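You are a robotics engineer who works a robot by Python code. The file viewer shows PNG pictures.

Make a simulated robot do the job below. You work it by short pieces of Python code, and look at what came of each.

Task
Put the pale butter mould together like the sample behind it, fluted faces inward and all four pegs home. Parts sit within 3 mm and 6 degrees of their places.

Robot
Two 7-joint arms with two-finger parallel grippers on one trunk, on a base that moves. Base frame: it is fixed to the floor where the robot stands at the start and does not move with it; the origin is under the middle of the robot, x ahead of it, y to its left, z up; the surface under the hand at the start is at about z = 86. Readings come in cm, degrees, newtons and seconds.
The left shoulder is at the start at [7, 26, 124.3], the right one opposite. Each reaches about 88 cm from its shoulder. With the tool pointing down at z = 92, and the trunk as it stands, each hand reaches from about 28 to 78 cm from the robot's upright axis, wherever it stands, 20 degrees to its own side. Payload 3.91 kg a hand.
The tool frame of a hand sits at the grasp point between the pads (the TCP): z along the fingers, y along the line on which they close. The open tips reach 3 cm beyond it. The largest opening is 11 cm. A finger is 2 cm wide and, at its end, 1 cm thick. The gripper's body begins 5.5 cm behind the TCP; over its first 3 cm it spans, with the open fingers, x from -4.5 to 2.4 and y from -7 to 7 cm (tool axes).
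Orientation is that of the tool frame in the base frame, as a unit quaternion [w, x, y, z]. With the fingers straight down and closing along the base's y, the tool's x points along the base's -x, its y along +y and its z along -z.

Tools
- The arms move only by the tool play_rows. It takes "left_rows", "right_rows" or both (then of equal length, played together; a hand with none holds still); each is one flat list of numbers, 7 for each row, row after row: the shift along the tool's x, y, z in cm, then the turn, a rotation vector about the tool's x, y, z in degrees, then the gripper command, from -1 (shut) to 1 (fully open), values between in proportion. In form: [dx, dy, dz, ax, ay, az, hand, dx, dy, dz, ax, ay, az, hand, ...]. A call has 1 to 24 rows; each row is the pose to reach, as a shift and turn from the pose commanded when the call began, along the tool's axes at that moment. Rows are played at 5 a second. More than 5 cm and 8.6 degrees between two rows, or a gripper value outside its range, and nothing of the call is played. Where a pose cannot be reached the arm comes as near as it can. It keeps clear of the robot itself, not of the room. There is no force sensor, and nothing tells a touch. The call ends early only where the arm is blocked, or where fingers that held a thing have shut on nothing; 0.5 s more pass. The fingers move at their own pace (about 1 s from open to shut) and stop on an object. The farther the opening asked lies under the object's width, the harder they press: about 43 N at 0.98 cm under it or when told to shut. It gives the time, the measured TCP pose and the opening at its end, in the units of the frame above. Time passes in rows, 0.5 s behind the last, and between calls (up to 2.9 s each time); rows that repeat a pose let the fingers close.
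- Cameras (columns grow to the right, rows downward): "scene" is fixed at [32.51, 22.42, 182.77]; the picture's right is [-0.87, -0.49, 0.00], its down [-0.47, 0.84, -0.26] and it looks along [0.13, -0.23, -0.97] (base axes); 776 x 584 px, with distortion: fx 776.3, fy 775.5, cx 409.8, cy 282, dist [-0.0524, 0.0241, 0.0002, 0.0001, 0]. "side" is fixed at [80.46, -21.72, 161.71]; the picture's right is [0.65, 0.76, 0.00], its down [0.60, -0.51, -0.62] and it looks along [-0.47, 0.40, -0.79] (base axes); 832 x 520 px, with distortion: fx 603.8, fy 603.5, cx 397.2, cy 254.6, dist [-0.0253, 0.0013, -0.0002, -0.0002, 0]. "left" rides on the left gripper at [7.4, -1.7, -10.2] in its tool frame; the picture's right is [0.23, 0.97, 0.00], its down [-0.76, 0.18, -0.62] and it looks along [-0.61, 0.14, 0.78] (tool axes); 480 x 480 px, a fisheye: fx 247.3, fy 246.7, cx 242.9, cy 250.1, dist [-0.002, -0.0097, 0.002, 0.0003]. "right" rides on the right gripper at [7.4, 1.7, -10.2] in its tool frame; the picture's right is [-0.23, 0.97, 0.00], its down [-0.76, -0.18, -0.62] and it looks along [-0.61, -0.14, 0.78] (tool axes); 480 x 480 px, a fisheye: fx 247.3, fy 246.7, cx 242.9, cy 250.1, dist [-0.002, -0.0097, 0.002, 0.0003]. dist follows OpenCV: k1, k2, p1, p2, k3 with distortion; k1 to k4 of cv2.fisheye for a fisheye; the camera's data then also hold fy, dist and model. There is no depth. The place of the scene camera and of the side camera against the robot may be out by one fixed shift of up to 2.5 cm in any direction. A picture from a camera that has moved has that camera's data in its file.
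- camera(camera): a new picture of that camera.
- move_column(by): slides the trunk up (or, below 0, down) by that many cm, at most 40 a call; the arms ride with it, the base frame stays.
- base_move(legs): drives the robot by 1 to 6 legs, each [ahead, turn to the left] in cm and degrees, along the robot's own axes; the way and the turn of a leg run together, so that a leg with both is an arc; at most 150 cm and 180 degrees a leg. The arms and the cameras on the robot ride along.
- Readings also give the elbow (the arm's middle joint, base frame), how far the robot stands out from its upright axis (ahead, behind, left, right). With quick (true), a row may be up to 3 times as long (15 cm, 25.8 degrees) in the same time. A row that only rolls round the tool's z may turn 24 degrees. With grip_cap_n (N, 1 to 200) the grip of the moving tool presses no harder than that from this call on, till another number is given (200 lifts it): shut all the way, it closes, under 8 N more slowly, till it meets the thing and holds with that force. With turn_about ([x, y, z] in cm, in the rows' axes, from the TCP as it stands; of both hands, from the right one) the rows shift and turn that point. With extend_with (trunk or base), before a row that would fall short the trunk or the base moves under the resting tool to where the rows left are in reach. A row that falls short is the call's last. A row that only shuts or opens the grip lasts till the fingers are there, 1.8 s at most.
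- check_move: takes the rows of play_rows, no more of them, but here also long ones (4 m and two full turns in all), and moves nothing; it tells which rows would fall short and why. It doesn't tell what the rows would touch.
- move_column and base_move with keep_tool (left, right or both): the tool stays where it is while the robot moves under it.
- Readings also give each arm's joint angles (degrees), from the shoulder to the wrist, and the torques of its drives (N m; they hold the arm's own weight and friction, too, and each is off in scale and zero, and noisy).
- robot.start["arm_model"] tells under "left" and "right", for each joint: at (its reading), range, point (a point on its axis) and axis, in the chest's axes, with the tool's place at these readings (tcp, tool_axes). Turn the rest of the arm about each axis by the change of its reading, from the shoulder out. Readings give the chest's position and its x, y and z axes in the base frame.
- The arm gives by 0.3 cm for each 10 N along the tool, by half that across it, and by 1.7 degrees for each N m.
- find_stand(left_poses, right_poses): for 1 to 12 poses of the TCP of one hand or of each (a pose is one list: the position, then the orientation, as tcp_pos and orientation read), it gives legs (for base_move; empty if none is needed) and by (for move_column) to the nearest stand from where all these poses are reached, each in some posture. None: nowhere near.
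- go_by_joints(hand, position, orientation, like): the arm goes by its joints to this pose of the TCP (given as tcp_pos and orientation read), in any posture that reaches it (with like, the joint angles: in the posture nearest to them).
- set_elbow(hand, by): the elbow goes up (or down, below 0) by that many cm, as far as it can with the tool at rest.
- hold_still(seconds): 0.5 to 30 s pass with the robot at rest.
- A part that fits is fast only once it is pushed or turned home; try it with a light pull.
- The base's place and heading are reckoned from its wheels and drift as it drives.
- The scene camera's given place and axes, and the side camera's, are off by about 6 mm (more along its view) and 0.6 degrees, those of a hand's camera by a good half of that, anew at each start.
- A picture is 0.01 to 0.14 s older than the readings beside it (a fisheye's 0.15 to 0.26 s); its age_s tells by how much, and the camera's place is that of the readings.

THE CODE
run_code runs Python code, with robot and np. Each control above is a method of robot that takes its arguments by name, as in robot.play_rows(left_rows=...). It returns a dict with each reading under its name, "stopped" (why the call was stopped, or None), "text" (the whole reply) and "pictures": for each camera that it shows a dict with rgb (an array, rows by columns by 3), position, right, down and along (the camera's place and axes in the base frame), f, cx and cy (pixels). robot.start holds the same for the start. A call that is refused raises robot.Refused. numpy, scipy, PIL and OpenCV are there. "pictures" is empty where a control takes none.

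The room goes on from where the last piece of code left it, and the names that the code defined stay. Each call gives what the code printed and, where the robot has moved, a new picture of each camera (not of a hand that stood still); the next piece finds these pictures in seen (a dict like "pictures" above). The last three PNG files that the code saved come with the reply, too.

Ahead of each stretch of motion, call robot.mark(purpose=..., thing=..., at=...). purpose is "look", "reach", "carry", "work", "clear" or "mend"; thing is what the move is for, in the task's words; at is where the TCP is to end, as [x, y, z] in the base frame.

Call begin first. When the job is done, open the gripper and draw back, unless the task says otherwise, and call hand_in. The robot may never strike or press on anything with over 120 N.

Request:
begin()

```text
The code runs in /workdir/runs/start0.
time: 0.0
left_tcp_pos: [53.0, 34.75, 116.68]
left_orientation: [0.001, 0.0, 1.0, 0.0]
left_finger_gap: 11.0
left_joint angles: [129.7, 38.3, -120.7, 95.0, -83.6, 29.7, 140.0]
left_joint torques: [16.23, -2.93, 9.31, -4.88, -0.06, 0.07, -0.09]
left_elbow: [32.2, 47.72, 142.88]
right_tcp_pos: [36.99, -11.41, 119.76]
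right_orientation: [0.0, 0.001, 1.0, 0.0]
right_finger_gap: 10.98
right_joint angles: [124.4, 20.0, -83.6, 126.6, -83.6, 36.6, -159.3]
right_joint torques: [20.68, -0.52, 4.62, -7.8, -0.13, 0.12, -0.09]
right_elbow: [36.92, -36.15, 145.13]
trunk travel left (down, up): [-75.3, 18.7]
robot x, y, heading: [-0.02, -0.11, -0.1]
stands out: [58.3, 28.4, 55.6, 42.7]
chest position: [-0.01, 0.03, 124.28]
chest axes: [[1.0, 0.0, -0.0002], [0.0, 1.0, -0.0001], [0.0002, 0.0001, 1.0]]
at 0 s; pictures: scene, right, left, side
```

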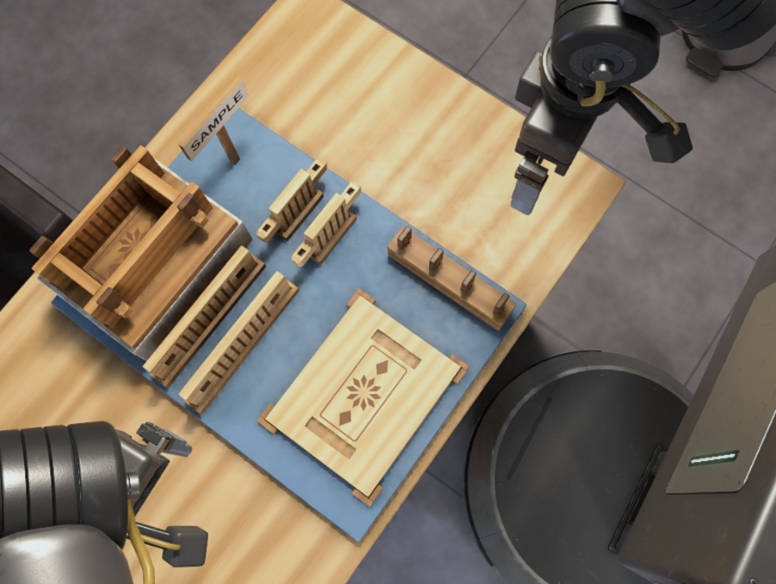

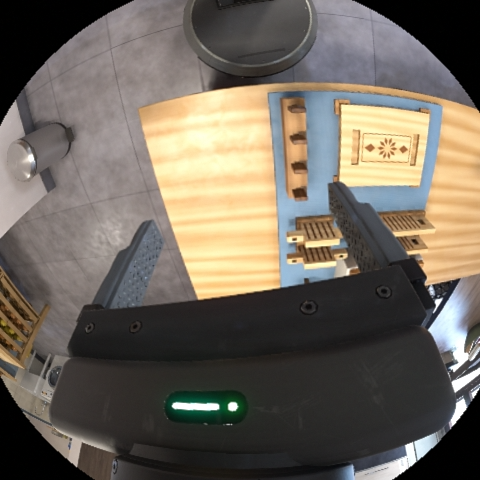

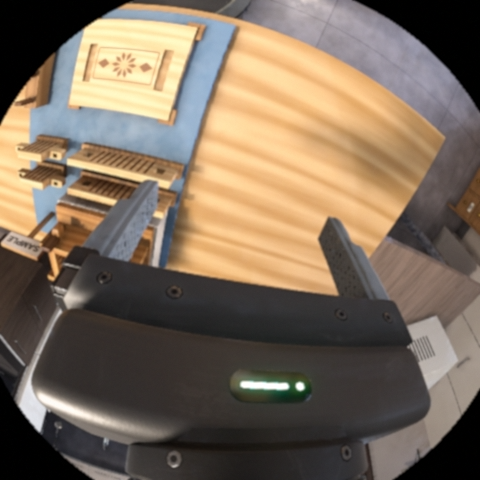

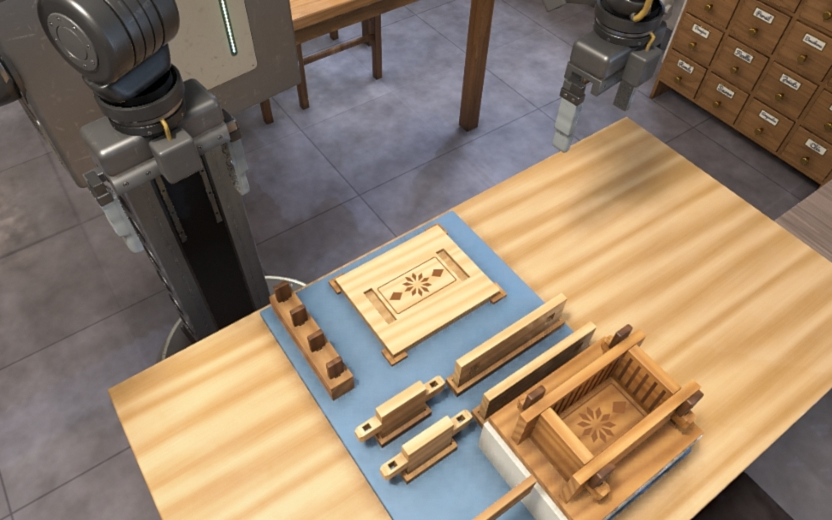

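```python
import cv2, os
from PIL import Image
print(robot.start.keys())
print(robot.start['text'])
P=robot.start['pictures']
for k,v in P.items():
    print(k,{a:(b if a!='rgb' else b.shape) for a,b in v.items()})
def crop(p,x0,y0,x1,y1,s,name):
    im=p['rgb'] if isinstance(p,dict) else p
    c=cv2.resize(np.ascontiguousarray(im[y0:y1,x0:x1]),None,fx=s,fy=s,interpolation=cv2.INTER_CUBIC)
    Image.fromarray(c).save(name)
crop(P['scene'],10,60,380,430,3,'a.png')
crop(P['side'],330,260,730,520,3,'b.png')
crop(P['side'],250,200,550,420,4,'c.png')
print(robot.start['arm_model'])
```

```text
dict_keys(['stopped', 'text', 'time', 'left_tcp_pos', 'left_orientation', 'left_finger_gap', 'left_joint angles', 'left_joint torques', 'left_elbow', 'right_tcp_pos', 'right_orientation', 'right_finger_gap', 'right_joint angles', 'right_joint torques', 'right_elbow', 'trunk travel left (down, up)', 'robot x, y, heading', 'stands out', 'chest position', 'chest axes', 'pictures', 'arm_model'])
time: 0.0
left_tcp_pos: [53.0, 34.75, 116.68]
left_orientation: [0.001, 0.0, 1.0, 0.0]
left_finger_gap: 11.0
left_joint angles: [129.7, 38.3, -120.7, 95.0, -83.6, 29.7, 140.0]
left_joint torques: [16.23, -2.93, 9.31, -4.88, -0.06, 0.07, -0.09]
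left_elbow: [32.2, 47.72, 142.88]
right_tcp_pos: [36.99, -11.41, 119.76]
right_orientation: [0.0, 0.001, 1.0, 0.0]
right_finger_gap: 10.98
right_joint angles: [124.4, 20.0, -83.6, 126.6, -83.6, 36.6, -159.3]
right_joint torques: [20.68, -0.52, 4.62, -7.8, -0.13, 0.12, -0.09]
right_elbow: [36.92, -36.15, 145.13]
trunk travel left (down, up): [-75.3, 18.7]
robot x, y, heading: [-0.02, -0.11, -0.1]
stands out: [58.3, 28.4, 55.6, 42.7]
chest position: [-0.01, 0.03, 124.28]
chest axes: [[1.0, 0.0, -0.0002], [0.0, 1.0, -0.0001], [0.0002, 0.0001, 1.0]]
scene {'position': array([ 32.51,  22.42, 182.77]), 'right': array([-0.871 , -0.4913,  0.    ]), 'down': array([-0.4744,  0.841 , -0.2599]), 'along': array([ 0.1277, -0.2264, -0.9656]), 'f': 776.3, 'cx': 409.8, 'cy': 282.0, 'fy': 775.5, 'dist': array([-0.0524,  0.0241,  0.0002,  0.0001,  0.    ]), 'model': 'radial', 'age_s': 0.097, 'rgb': (584, 776, 3)}
right {'position': array([ 29.6 ,  -9.77, 130.05]), 'right': array([0.2276, 0.9737, 0.0011]), 'down': array([ 0.7611, -0.1785,  0.6235]), 'along': array([ 0.6074, -0.1411, -0.7818]), 'f': 247.3, 'cx': 242.9, 'cy': 250.1, 'fy': 246.7, 'dist': array([-0.002 , -0.0097,  0.002 ,  0.0003]), 'model': 'fisheye', 'age_s': 0.218, 'rgb': (480, 480, 3)}
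left {'position': array([ 45.43,  33.13, 126.86]), 'right': array([-2.263e-01,  9.741e-01,  8.000e-04]), 'down': array([0.7623, 0.1766, 0.6227]), 'along': array([ 0.6065,  0.1415, -0.7824]), 'f': 247.3, 'cx': 242.9, 'cy': 250.1, 'fy': 246.7, 'dist': array([-0.002 , -0.0097,  0.002 ,  0.0003]), 'model': 'fisheye', 'age_s': 0.206, 'rgb': (480, 480, 3)}
side {'position': array([ 80.46, -21.72, 161.71]), 'right': array([0.6505, 0.7595, 0.    ]), 'down': array([ 0.5973, -0.5116, -0.6176]), 'along': array([-0.4691,  0.4017, -0.7865]), 'f': 603.8, 'cx': 397.2, 'cy': 254.6, 'fy': 603.5, 'dist': array([-0.0253,  0.0013, -0.0002, -0.0002,  0.    ]), 'model': 'radial', 'age_s': 0.097, 'rgb': (520, 832, 3)}
{'left': {'at': [129.7, 38.29, -120.69, 95.03, -83.65, 29.67, 140.03], 'range': [[-66.0, 170.0], [-23.0, 147.0], [-147.0, 147.0], [2.0, 144.0], [-84.0, 84.0], [-115.0, 115.0], [-172.0, 172.0]], 'point': [[6.98, 18.77, 0.01], [6.98, 26.0, 0.01], [13.83, 33.04, 5.7], [32.11, 47.36, 18.83], [49.96, 32.22, 18.13], [52.9, 34.69, 11.4], [52.9, 34.69, 5.9]], 'axis': [[0.0, -1.0, -0.0001], [-0.6389, -0.0001, 0.7693], [-0.6038, -0.6196, -0.5015], [0.3061, 0.4007, -0.8636], [-0.6659, -0.5581, -0.495], [-0.6423, 0.7665, -0.0001], [-0.0001, 0.0, 1.0]], 'slides': [False, False, False, False, False, False, False], 'tcp': [52.91, 34.69, -7.6], 'tool_axes': [[-1.0, 0.0001, -0.0001], [0.0001, 1.0, 0.0], [0.0001, 0.0, -1.0]]}, 'right': {'at': [124.42, 20.0, -83.56, 126.64, -83.65, 36.58, -159.32], 'range': [[-66.0, 170.0], [-23.0, 147.0], [-147.0, 147.0], [2.0, 144.0], [-84.0, 84.0], [-115.0, 115.0], [-172.0, 172.0]], 'point': [[6.98, -18.79, 0.01], [6.98, -26.03, 0.01], [15.78, -29.91, 6.04], [36.98, -36.07, 20.99], [32.62, -13.07, 20.79], [36.94, -11.44, 14.56], [36.94, -11.44, 9.06]], 'axis': [[0.0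, -1.0, -0.0001], [0.5654, 0.0001, -0.8248], [0.7751, -0.342, 0.5313], [-0.5935, -0.1054, 0.7979], [0.7514, 0.2827, 0.5962], [-0.3523, 0.9359, 0.0002], [0.0001, 0.0003, -1.0]], 'slides': [False, False, False, False, False, False, False], 'tcp': [36.94, -11.44, -4.44], 'tool_axes': [[-1.0, 0.0009, -0.0001], [0.0009, 1.0, 0.0003], [0.0001, 0.0003, -1.0]]}}
at 0 s; pictures: a.png, b.png, c.png
```

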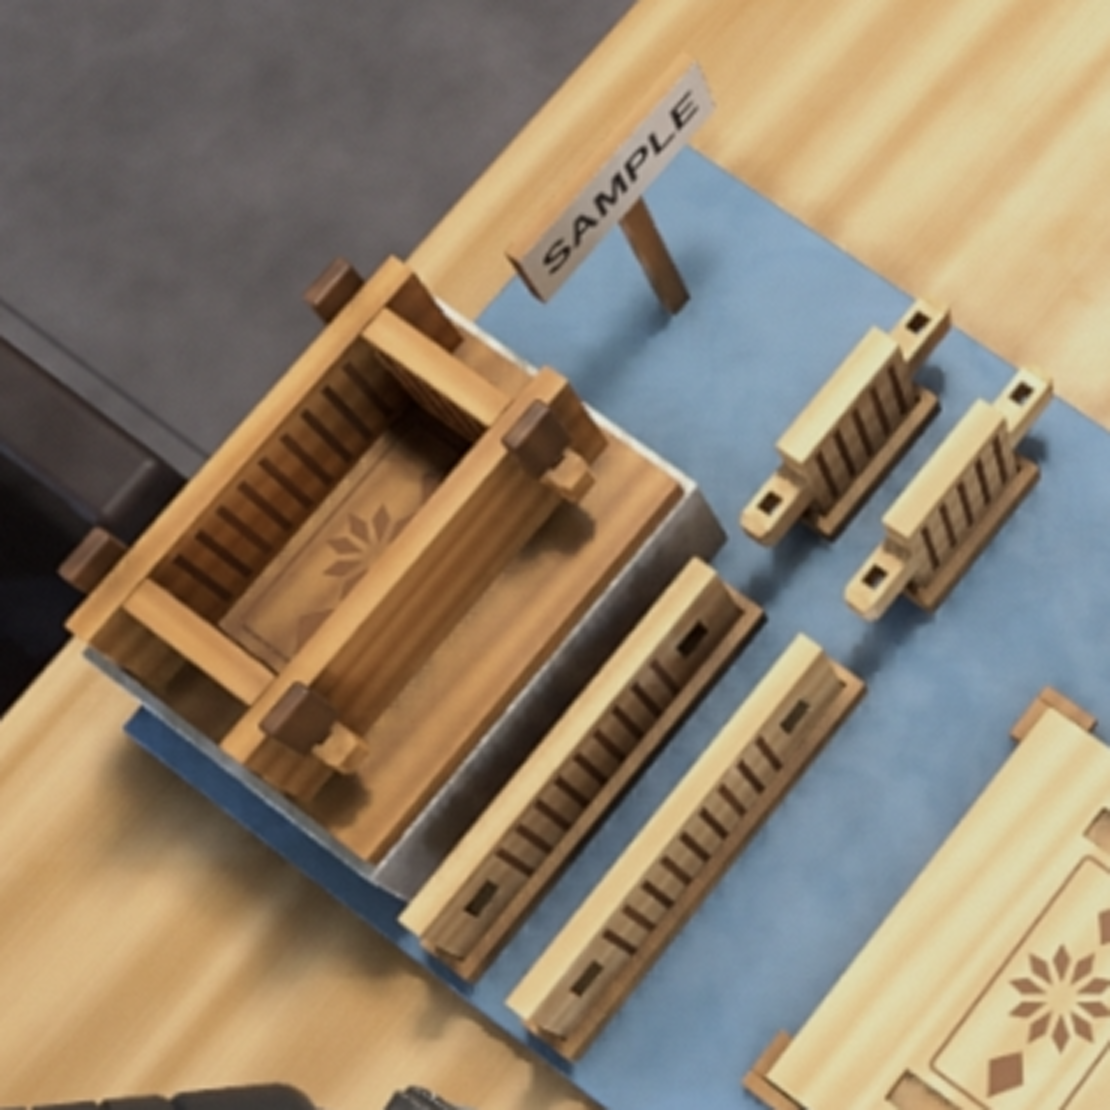

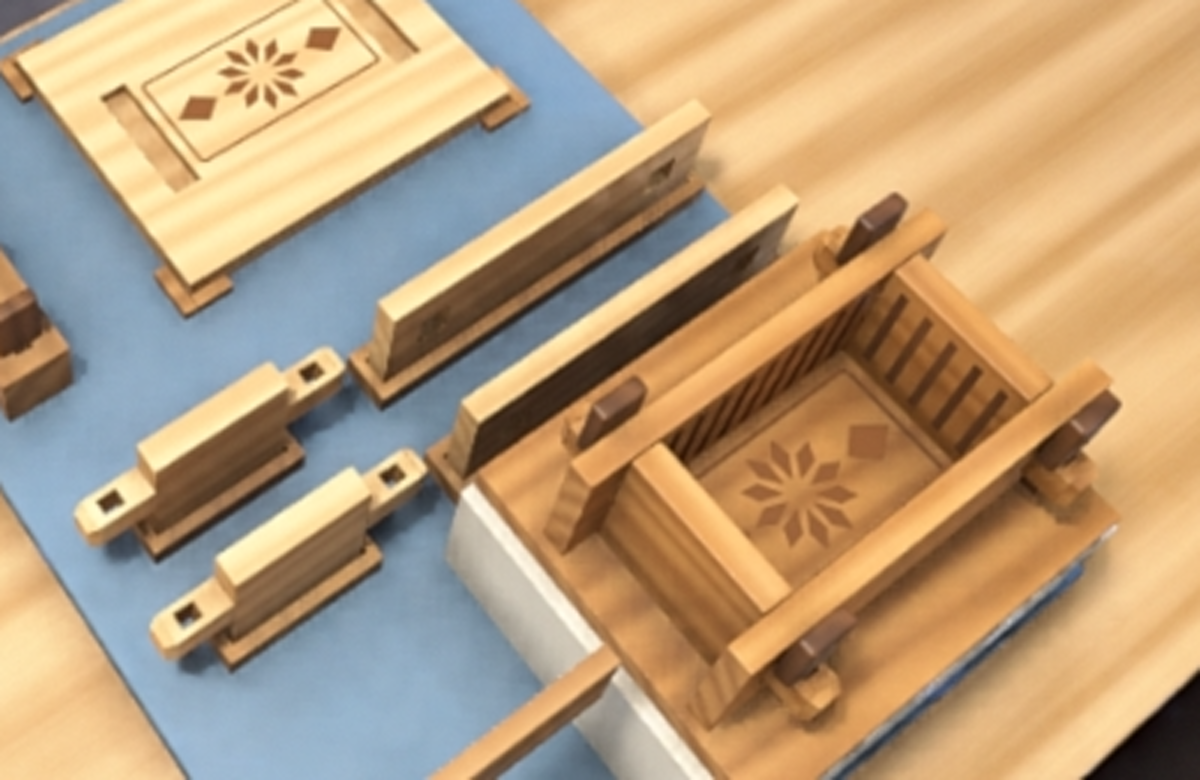

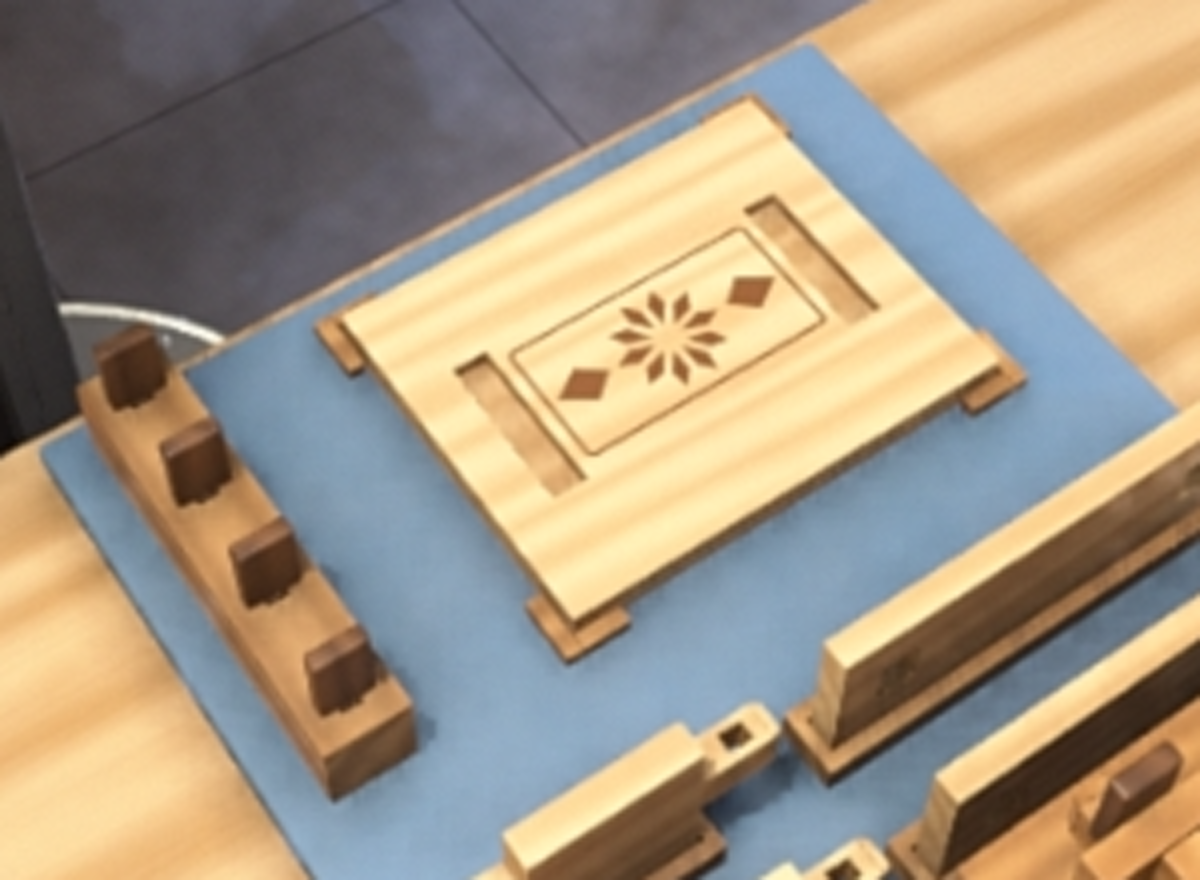

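```python
from scipy.spatial.transform import Rotation as Rot
from scipy.optimize import least_squares
def camR(c): return np.array([c['right'],c['down'],c['along']])
def proj(c,X):
    X=np.atleast_2d(np.array(X,float))
    p=(X-c['position'])@camR(c).T
    d=c['dist']
    if c['model']=='fisheye':
        r=np.hypot(p[:,0],p[:,1]); th=np.arctan2(r,p[:,2])
        td=th*(1+d[0]*th**2+d[1]*th**4+d[2]*th**6+d[3]*th**8)
        x=p[:,0]/np.maximum(r,1e-9)*td; y=p[:,1]/np.maximum(r,1e-9)*td
    else:
        a=p[:,0]/p[:,2]; b=p[:,1]/p[:,2]; r2=a*a+b*b
        k=1+d[0]*r2+d[1]*r2**2+d[4]*r2**3
        x=a*k+2*d[2]*a*b+d[3]*(r2+2*a*a); y=b*k+d[2]*(r2+2*b*b)+2*d[3]*a*b
    return np.stack([c['f']*x+c['cx'],c['fy']*y+c['cy']],1)
def ray(c,uv):
    uv=np.atleast_2d(np.array(uv,float))
    x=(uv[:,0]-c['cx'])/c['f']; y=(uv[:,1]-c['cy'])/c['fy']; d=c['dist']
    if c['model']=='fisheye':
        td=np.hypot(x,y); th=td.copy()
        for i in range(20): th=td/(1+d[0]*th**2+d[1]*th**4+d[2]*th**6+d[3]*th**8)
        s=np.sin(th)/np.maximum(td,1e-9); p=np.stack([x*s,y*s,np.cos(th)],1)
    else:
        a=x.copy(); b=y.copy()
        for i in range(20):
            r2=a*a+b*b;k=1+d[0]*r2+d[1]*r2**2+d[4]*r2**3
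            a=(x-2*d[2]*a*b-d[3]*(r2+2*a*a))/k; b=(y-d[2]*(r2+2*b*b)-2*d[3]*a*b)/k
        p=np.stack([a,b,np.ones_like(a)],1); p/=np.linalg.norm(p,axis=1)[:,None]
    return p@camR(c)
def onz(c,uv,z):
    r=ray(c,uv); t=(z-c['position'][2])/r[:,2]
    return c['position']+r*t[:,None]
def tri(obs):
    A=np.zeros((3,3));b=np.zeros(3)
    for c,uv in obs:
        r=ray(c,uv)[0]; M=np.eye(3)-np.outer(r,r); A+=M; b+=M@c['position']
    X=np.linalg.solve(A,b)
    return X,[np.round(proj(c,X)[0]-uv,1) for c,uv in obs]
def grab(name,n=6):
    ims=[]
    for i in range(n):
        r=robot.camera(camera=name); p=r['pictures'][name]; ims.append(p['rgb'].astype(float))
    q=dict(p); q['rgb']=np.clip(np.mean(ims,0)+.5,0,255).astype(np.uint8); q['sd']=np.std(ims,0).mean()
    return q
S0={k:grab(k) for k in ['scene','side','left','right']}
for k in S0: print(k,S0[k]['sd'],S0[k]['position'])
def gcrop(p,x0,y0,x1,y1,s,name,step=10,pts=None,lines=None,gamma=1.0):
    im=p['rgb'] if isinstance(p,dict) else p
    c=cv2.resize(np.ascontiguousarray(im[y0:y1,x0:x1]),None,fx=s,fy=s,interpolation=cv2.INTER_CUBIC)
    if gamma!=1: c=(255*(c/255.)**gamma).astype(np.uint8)
    T=lambda u,v:((u-x0+.5)*s-.5,(v-y0+.5)*s-.5)
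    if step:
        for u in range(-(-x0//step)*step,x1,step):
            a=int(round(T(u,0)[0])); cv2.line(c,(a,0),(a,8),(255,0,0),1); cv2.putText(c,str(u),(a-12,20),0,.38,(255,0,0),1)
        for v in range(-(-y0//step)*step,y1,step):
            a=int(round(T(0,v)[1])); cv2.line(c,(0,a),(8,a),(255,0,0),1); cv2.putText(c,str(v),(10,a+4),0,.38,(255,0,0),1)
    if lines is not None:
        for L in lines:
            q=np.array([T(*w) for w in L]); cv2.polylines(c,[np.round(q*16).astype(np.int32)],False,(0,255,0),1,cv2.LINE_AA,4)
    if pts is not None:
        for w in pts:
            a=T(*w); cv2.drawMarker(c,(int(round(a[0])),int(round(a[1]))),(255,0,255),cv2.MARKER_CROSS,9,1)
    if name: Image.fromarray(c).save(name)
    return c
gcrop(S0['scene'],250,280,480,510,5,'a.png')
gcrop(S0['right'],265,80,455,290,6,'b.png')
gcrop(S0['left'],0,0,240,280,4,'c.png')
```

```text
scene 0.663400580287088 [ 32.51  22.42 182.77]
side 0.6665296957406646 [ 80.46 -21.72 161.71]
left 3.6473765095375588 [ 45.43  33.13 126.86]
right 3.31397173558384 [ 29.6   -9.77 130.05]
at 0 s; pictures: a.png, b.png, c.png
```

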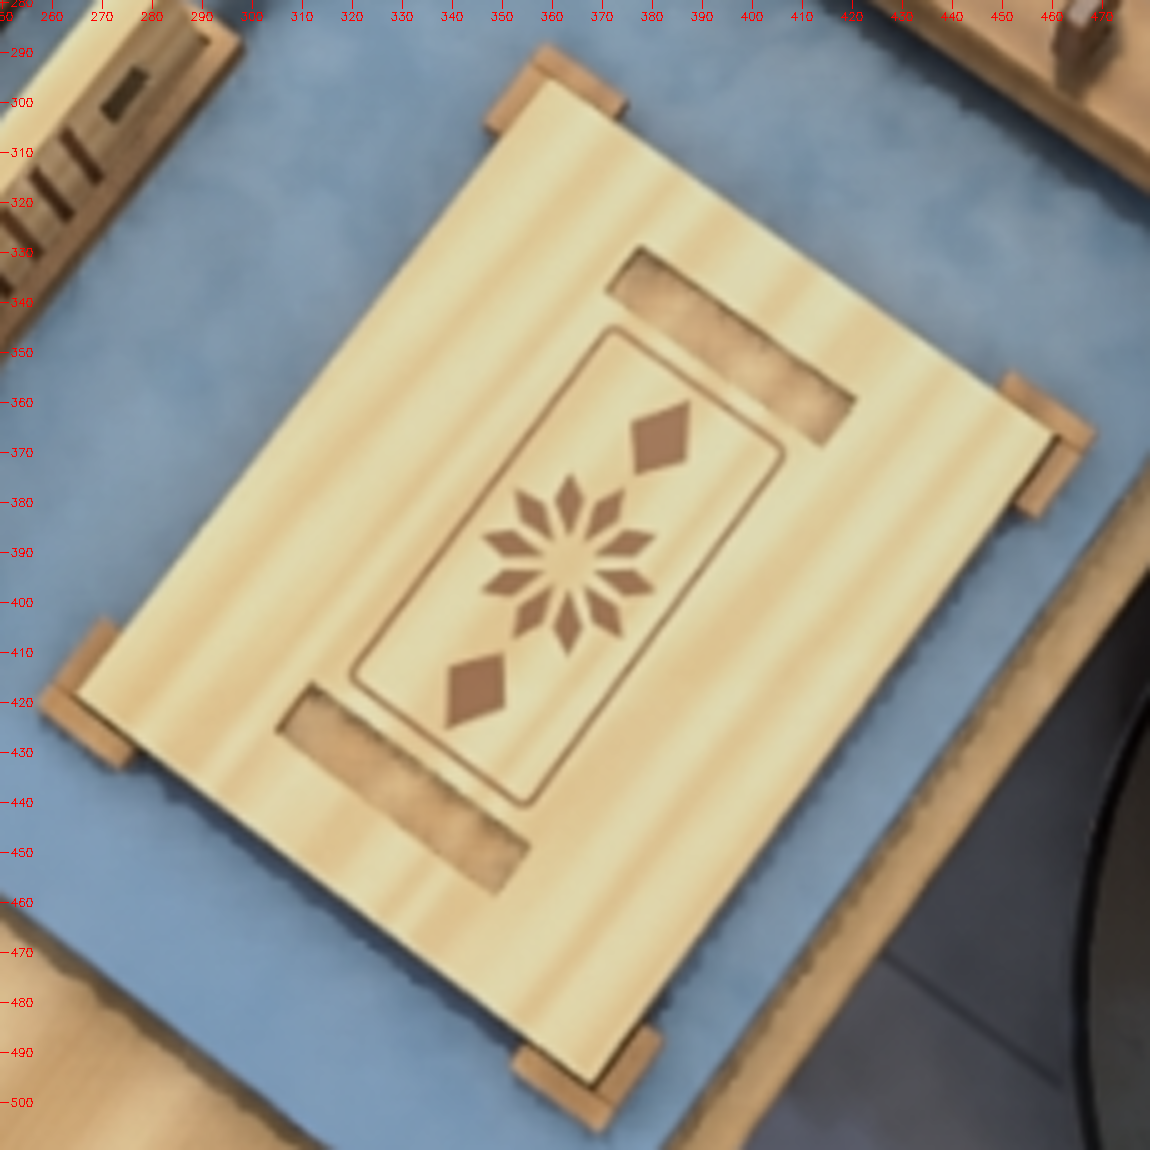

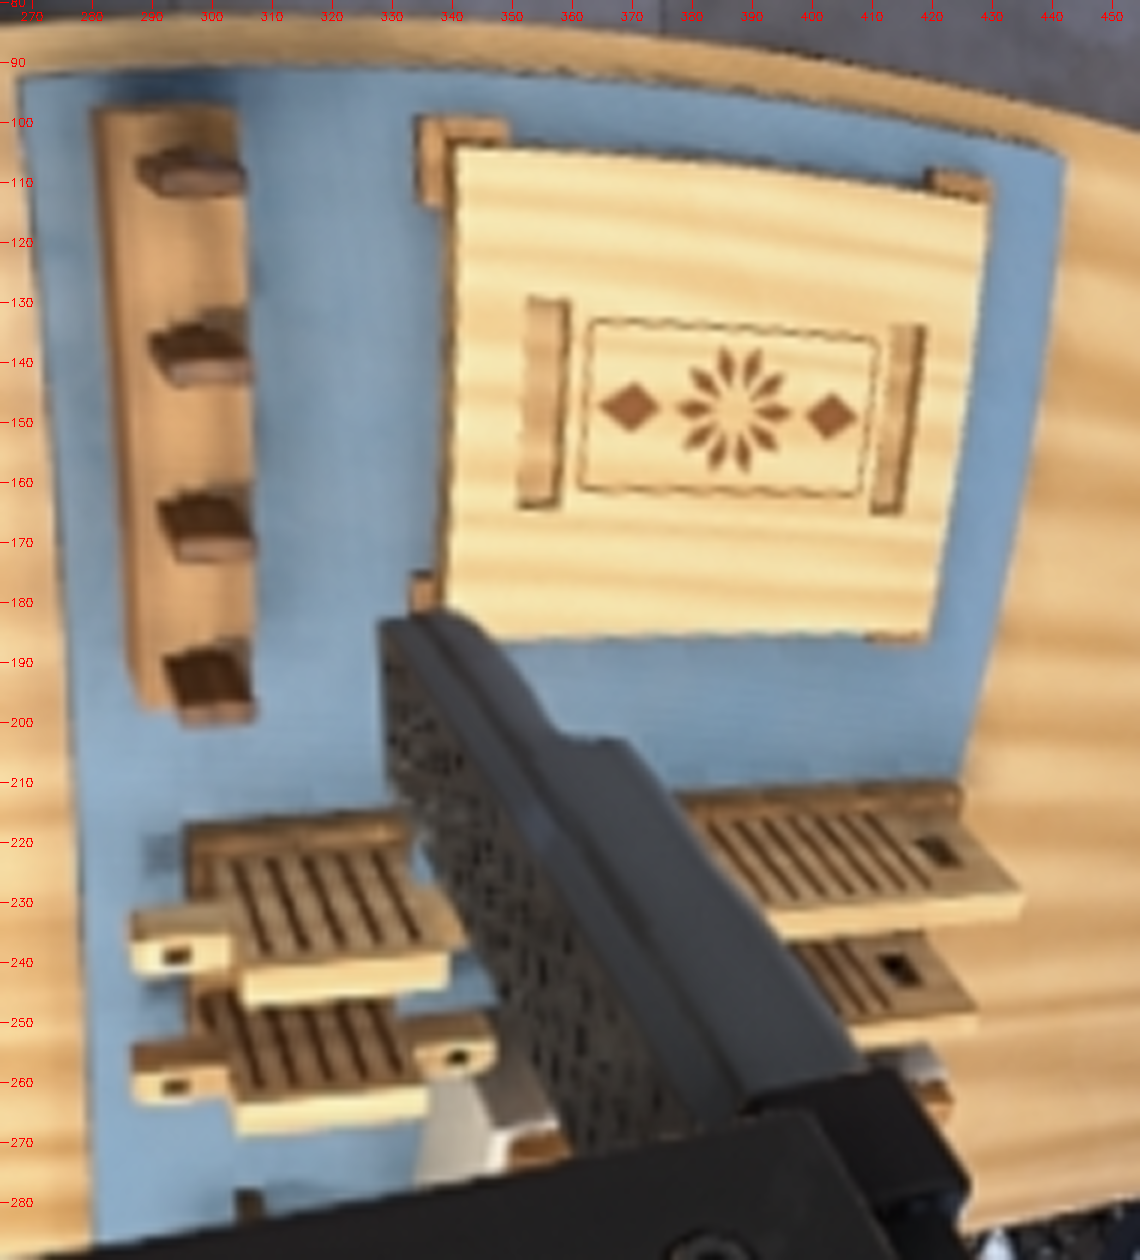

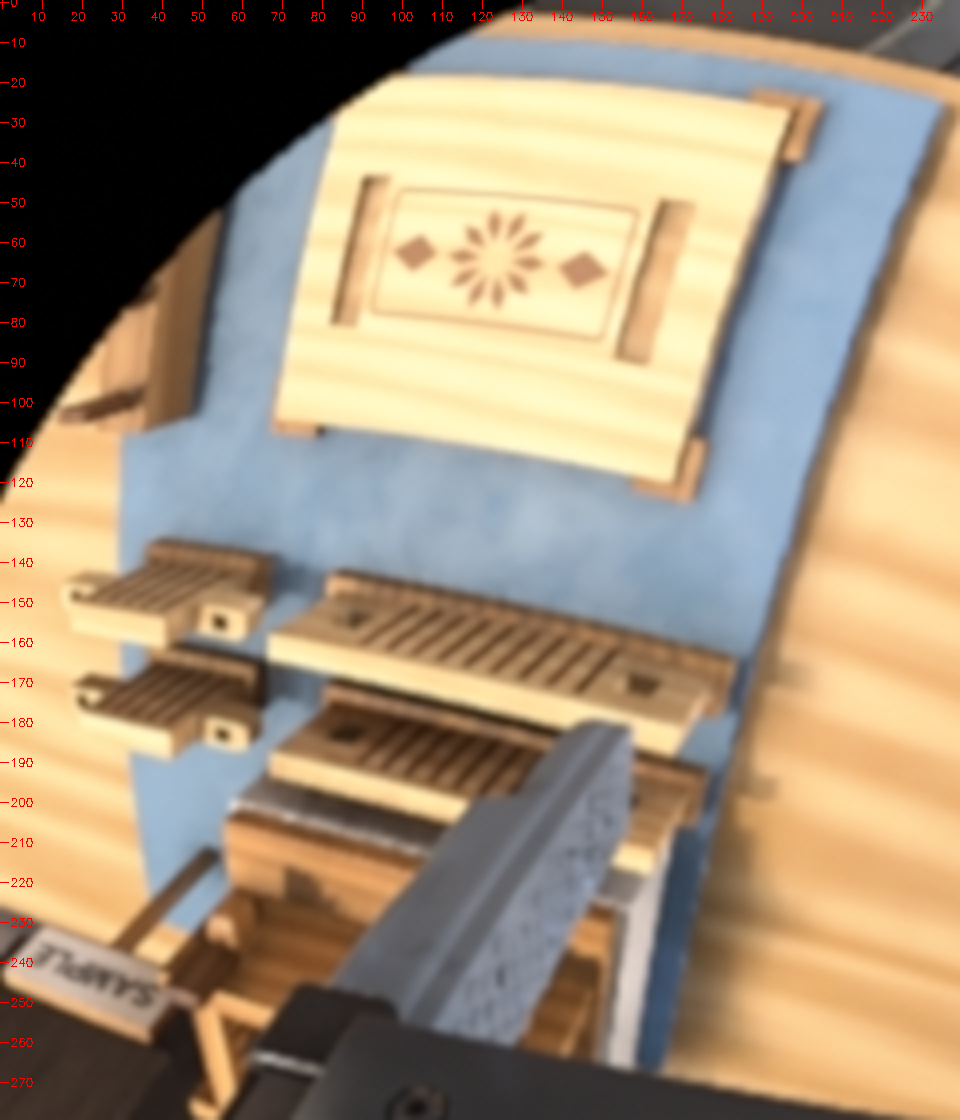

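```python
gcrop(S0['scene'],245,150,375,280,9,'a.png')
gcrop(S0['scene'],380,215,525,340,8,'b.png')
gcrop(S0['scene'],130,235,310,425,6,'c.png')
```

```text
at 0 s; pictures: a.png, b.png, c.png
```

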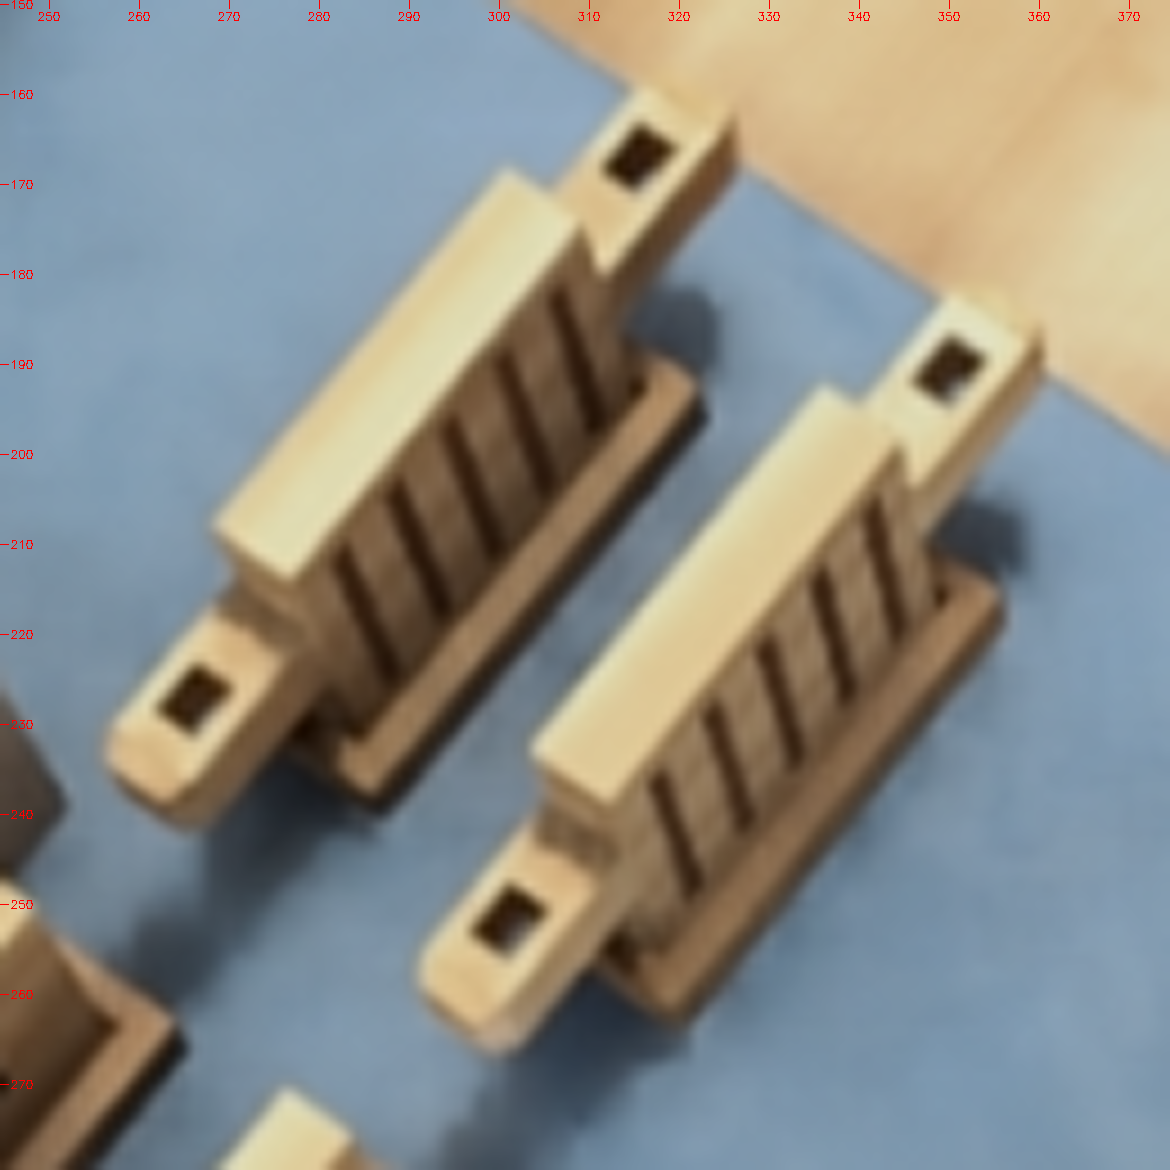

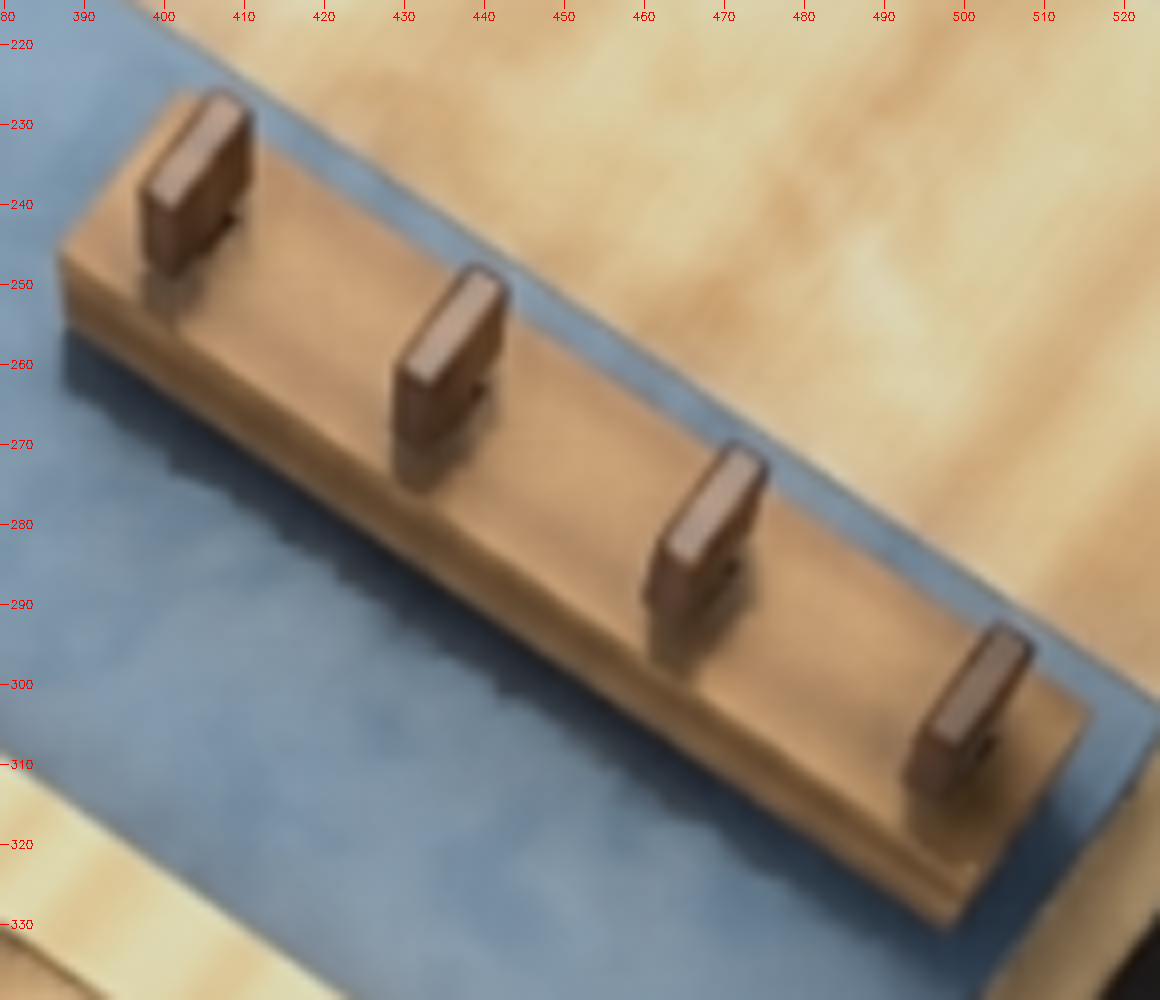

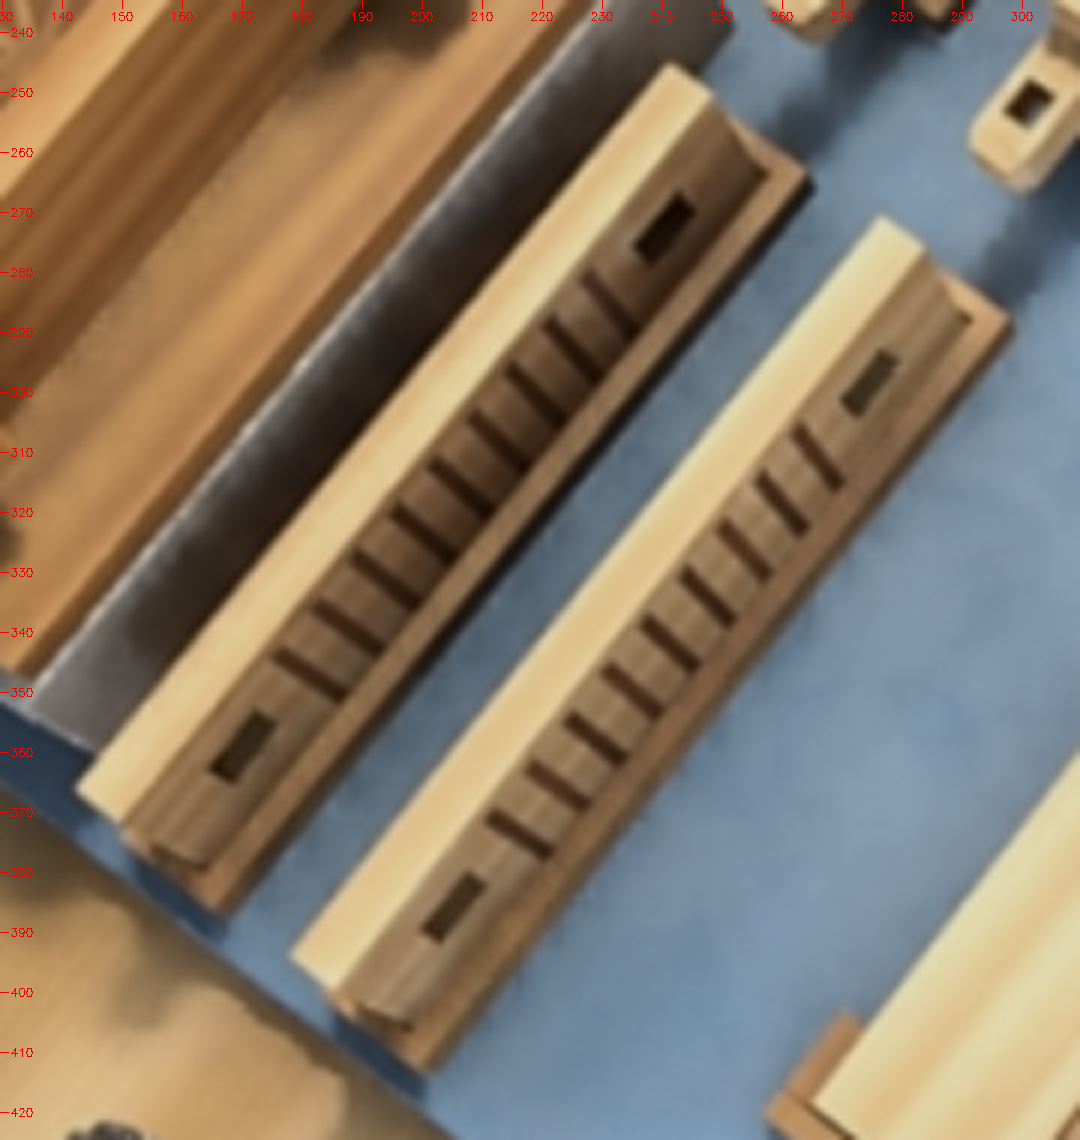

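```python
gcrop(S0['side'],345,365,485,495,8,'a.png')
gcrop(S0['side'],255,270,375,410,8,'b.png',gamma=.7)
gcrop(S0['side'],435,280,615,440,6,'c.png',gamma=.7)
```

```text
at 0 s; pictures: a.png, b.png, c.png
```

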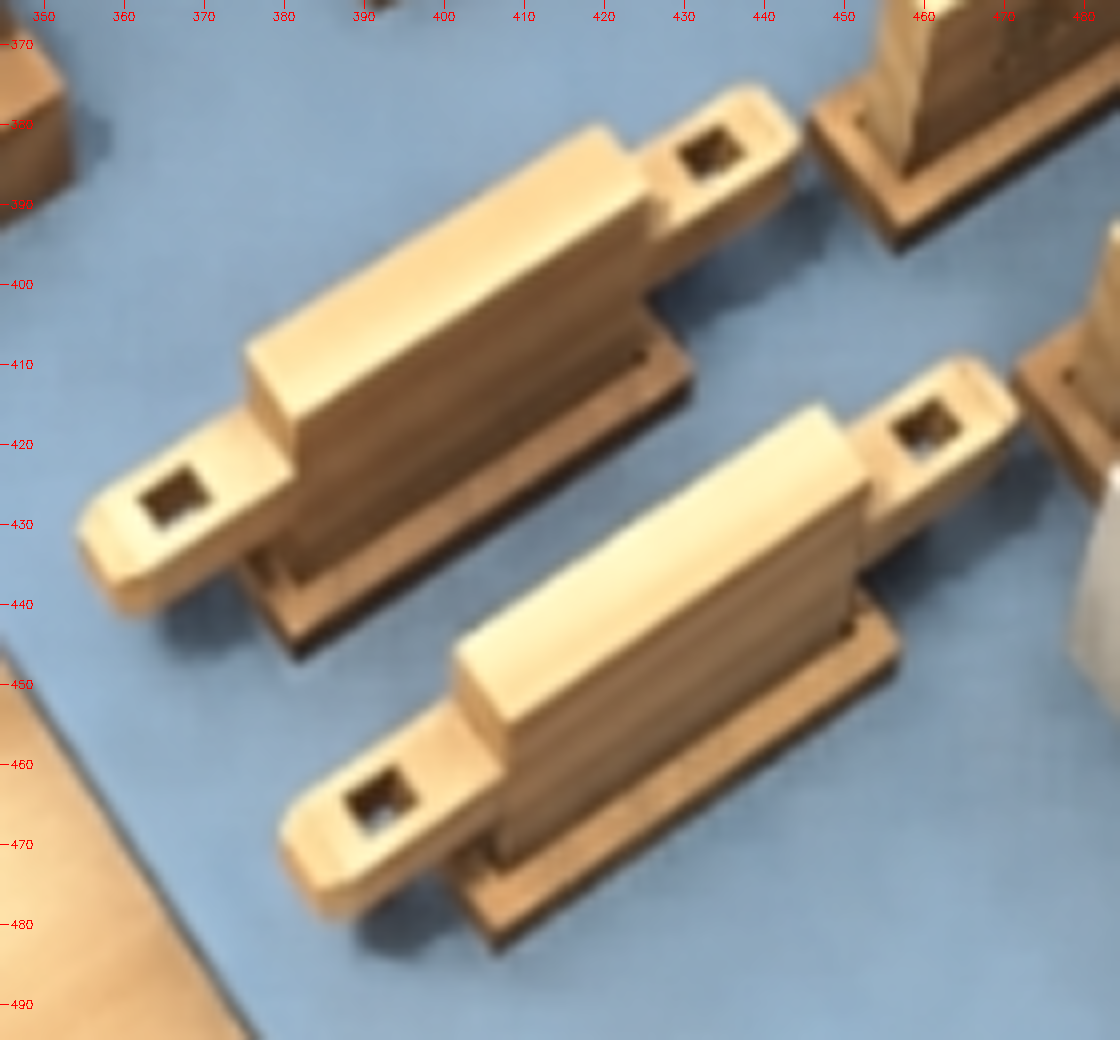

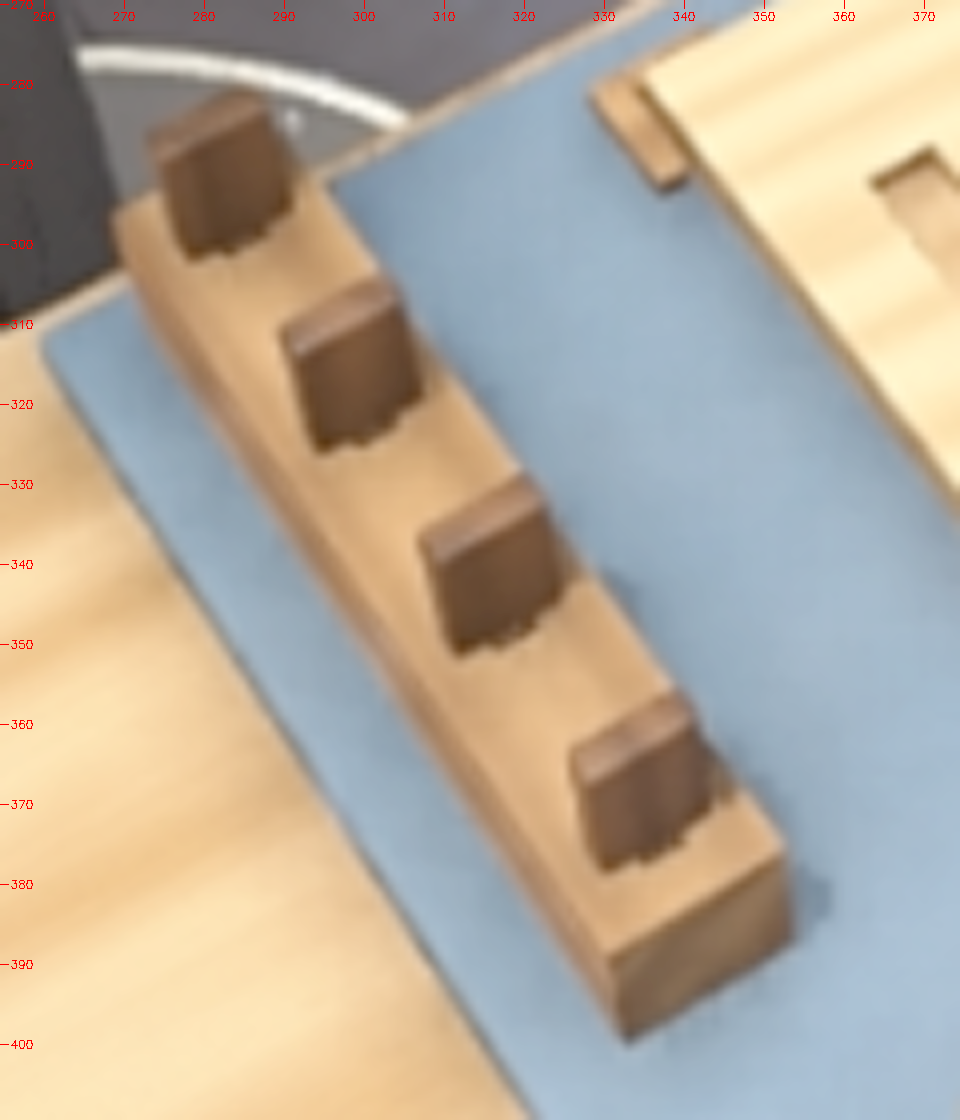

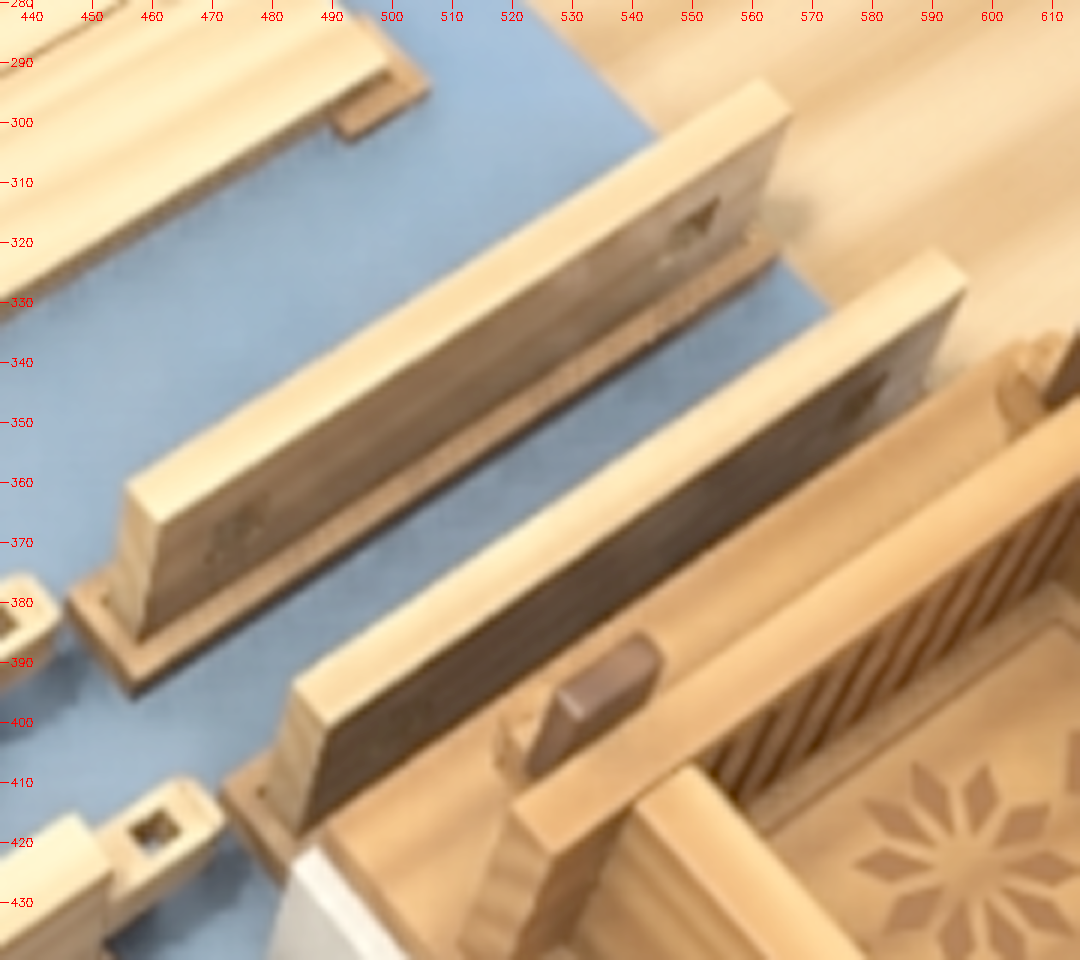

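```python
gcrop(S0['side'],470,310,720,520,5,'a.png',gamma=.8)
gcrop(S0['scene'],20,130,260,370,5,'b.png',gamma=.7)
gcrop(S0['side'],320,215,515,375,6,'c.png')
```

```text
at 0 s; pictures: a.png, b.png, c.png
```

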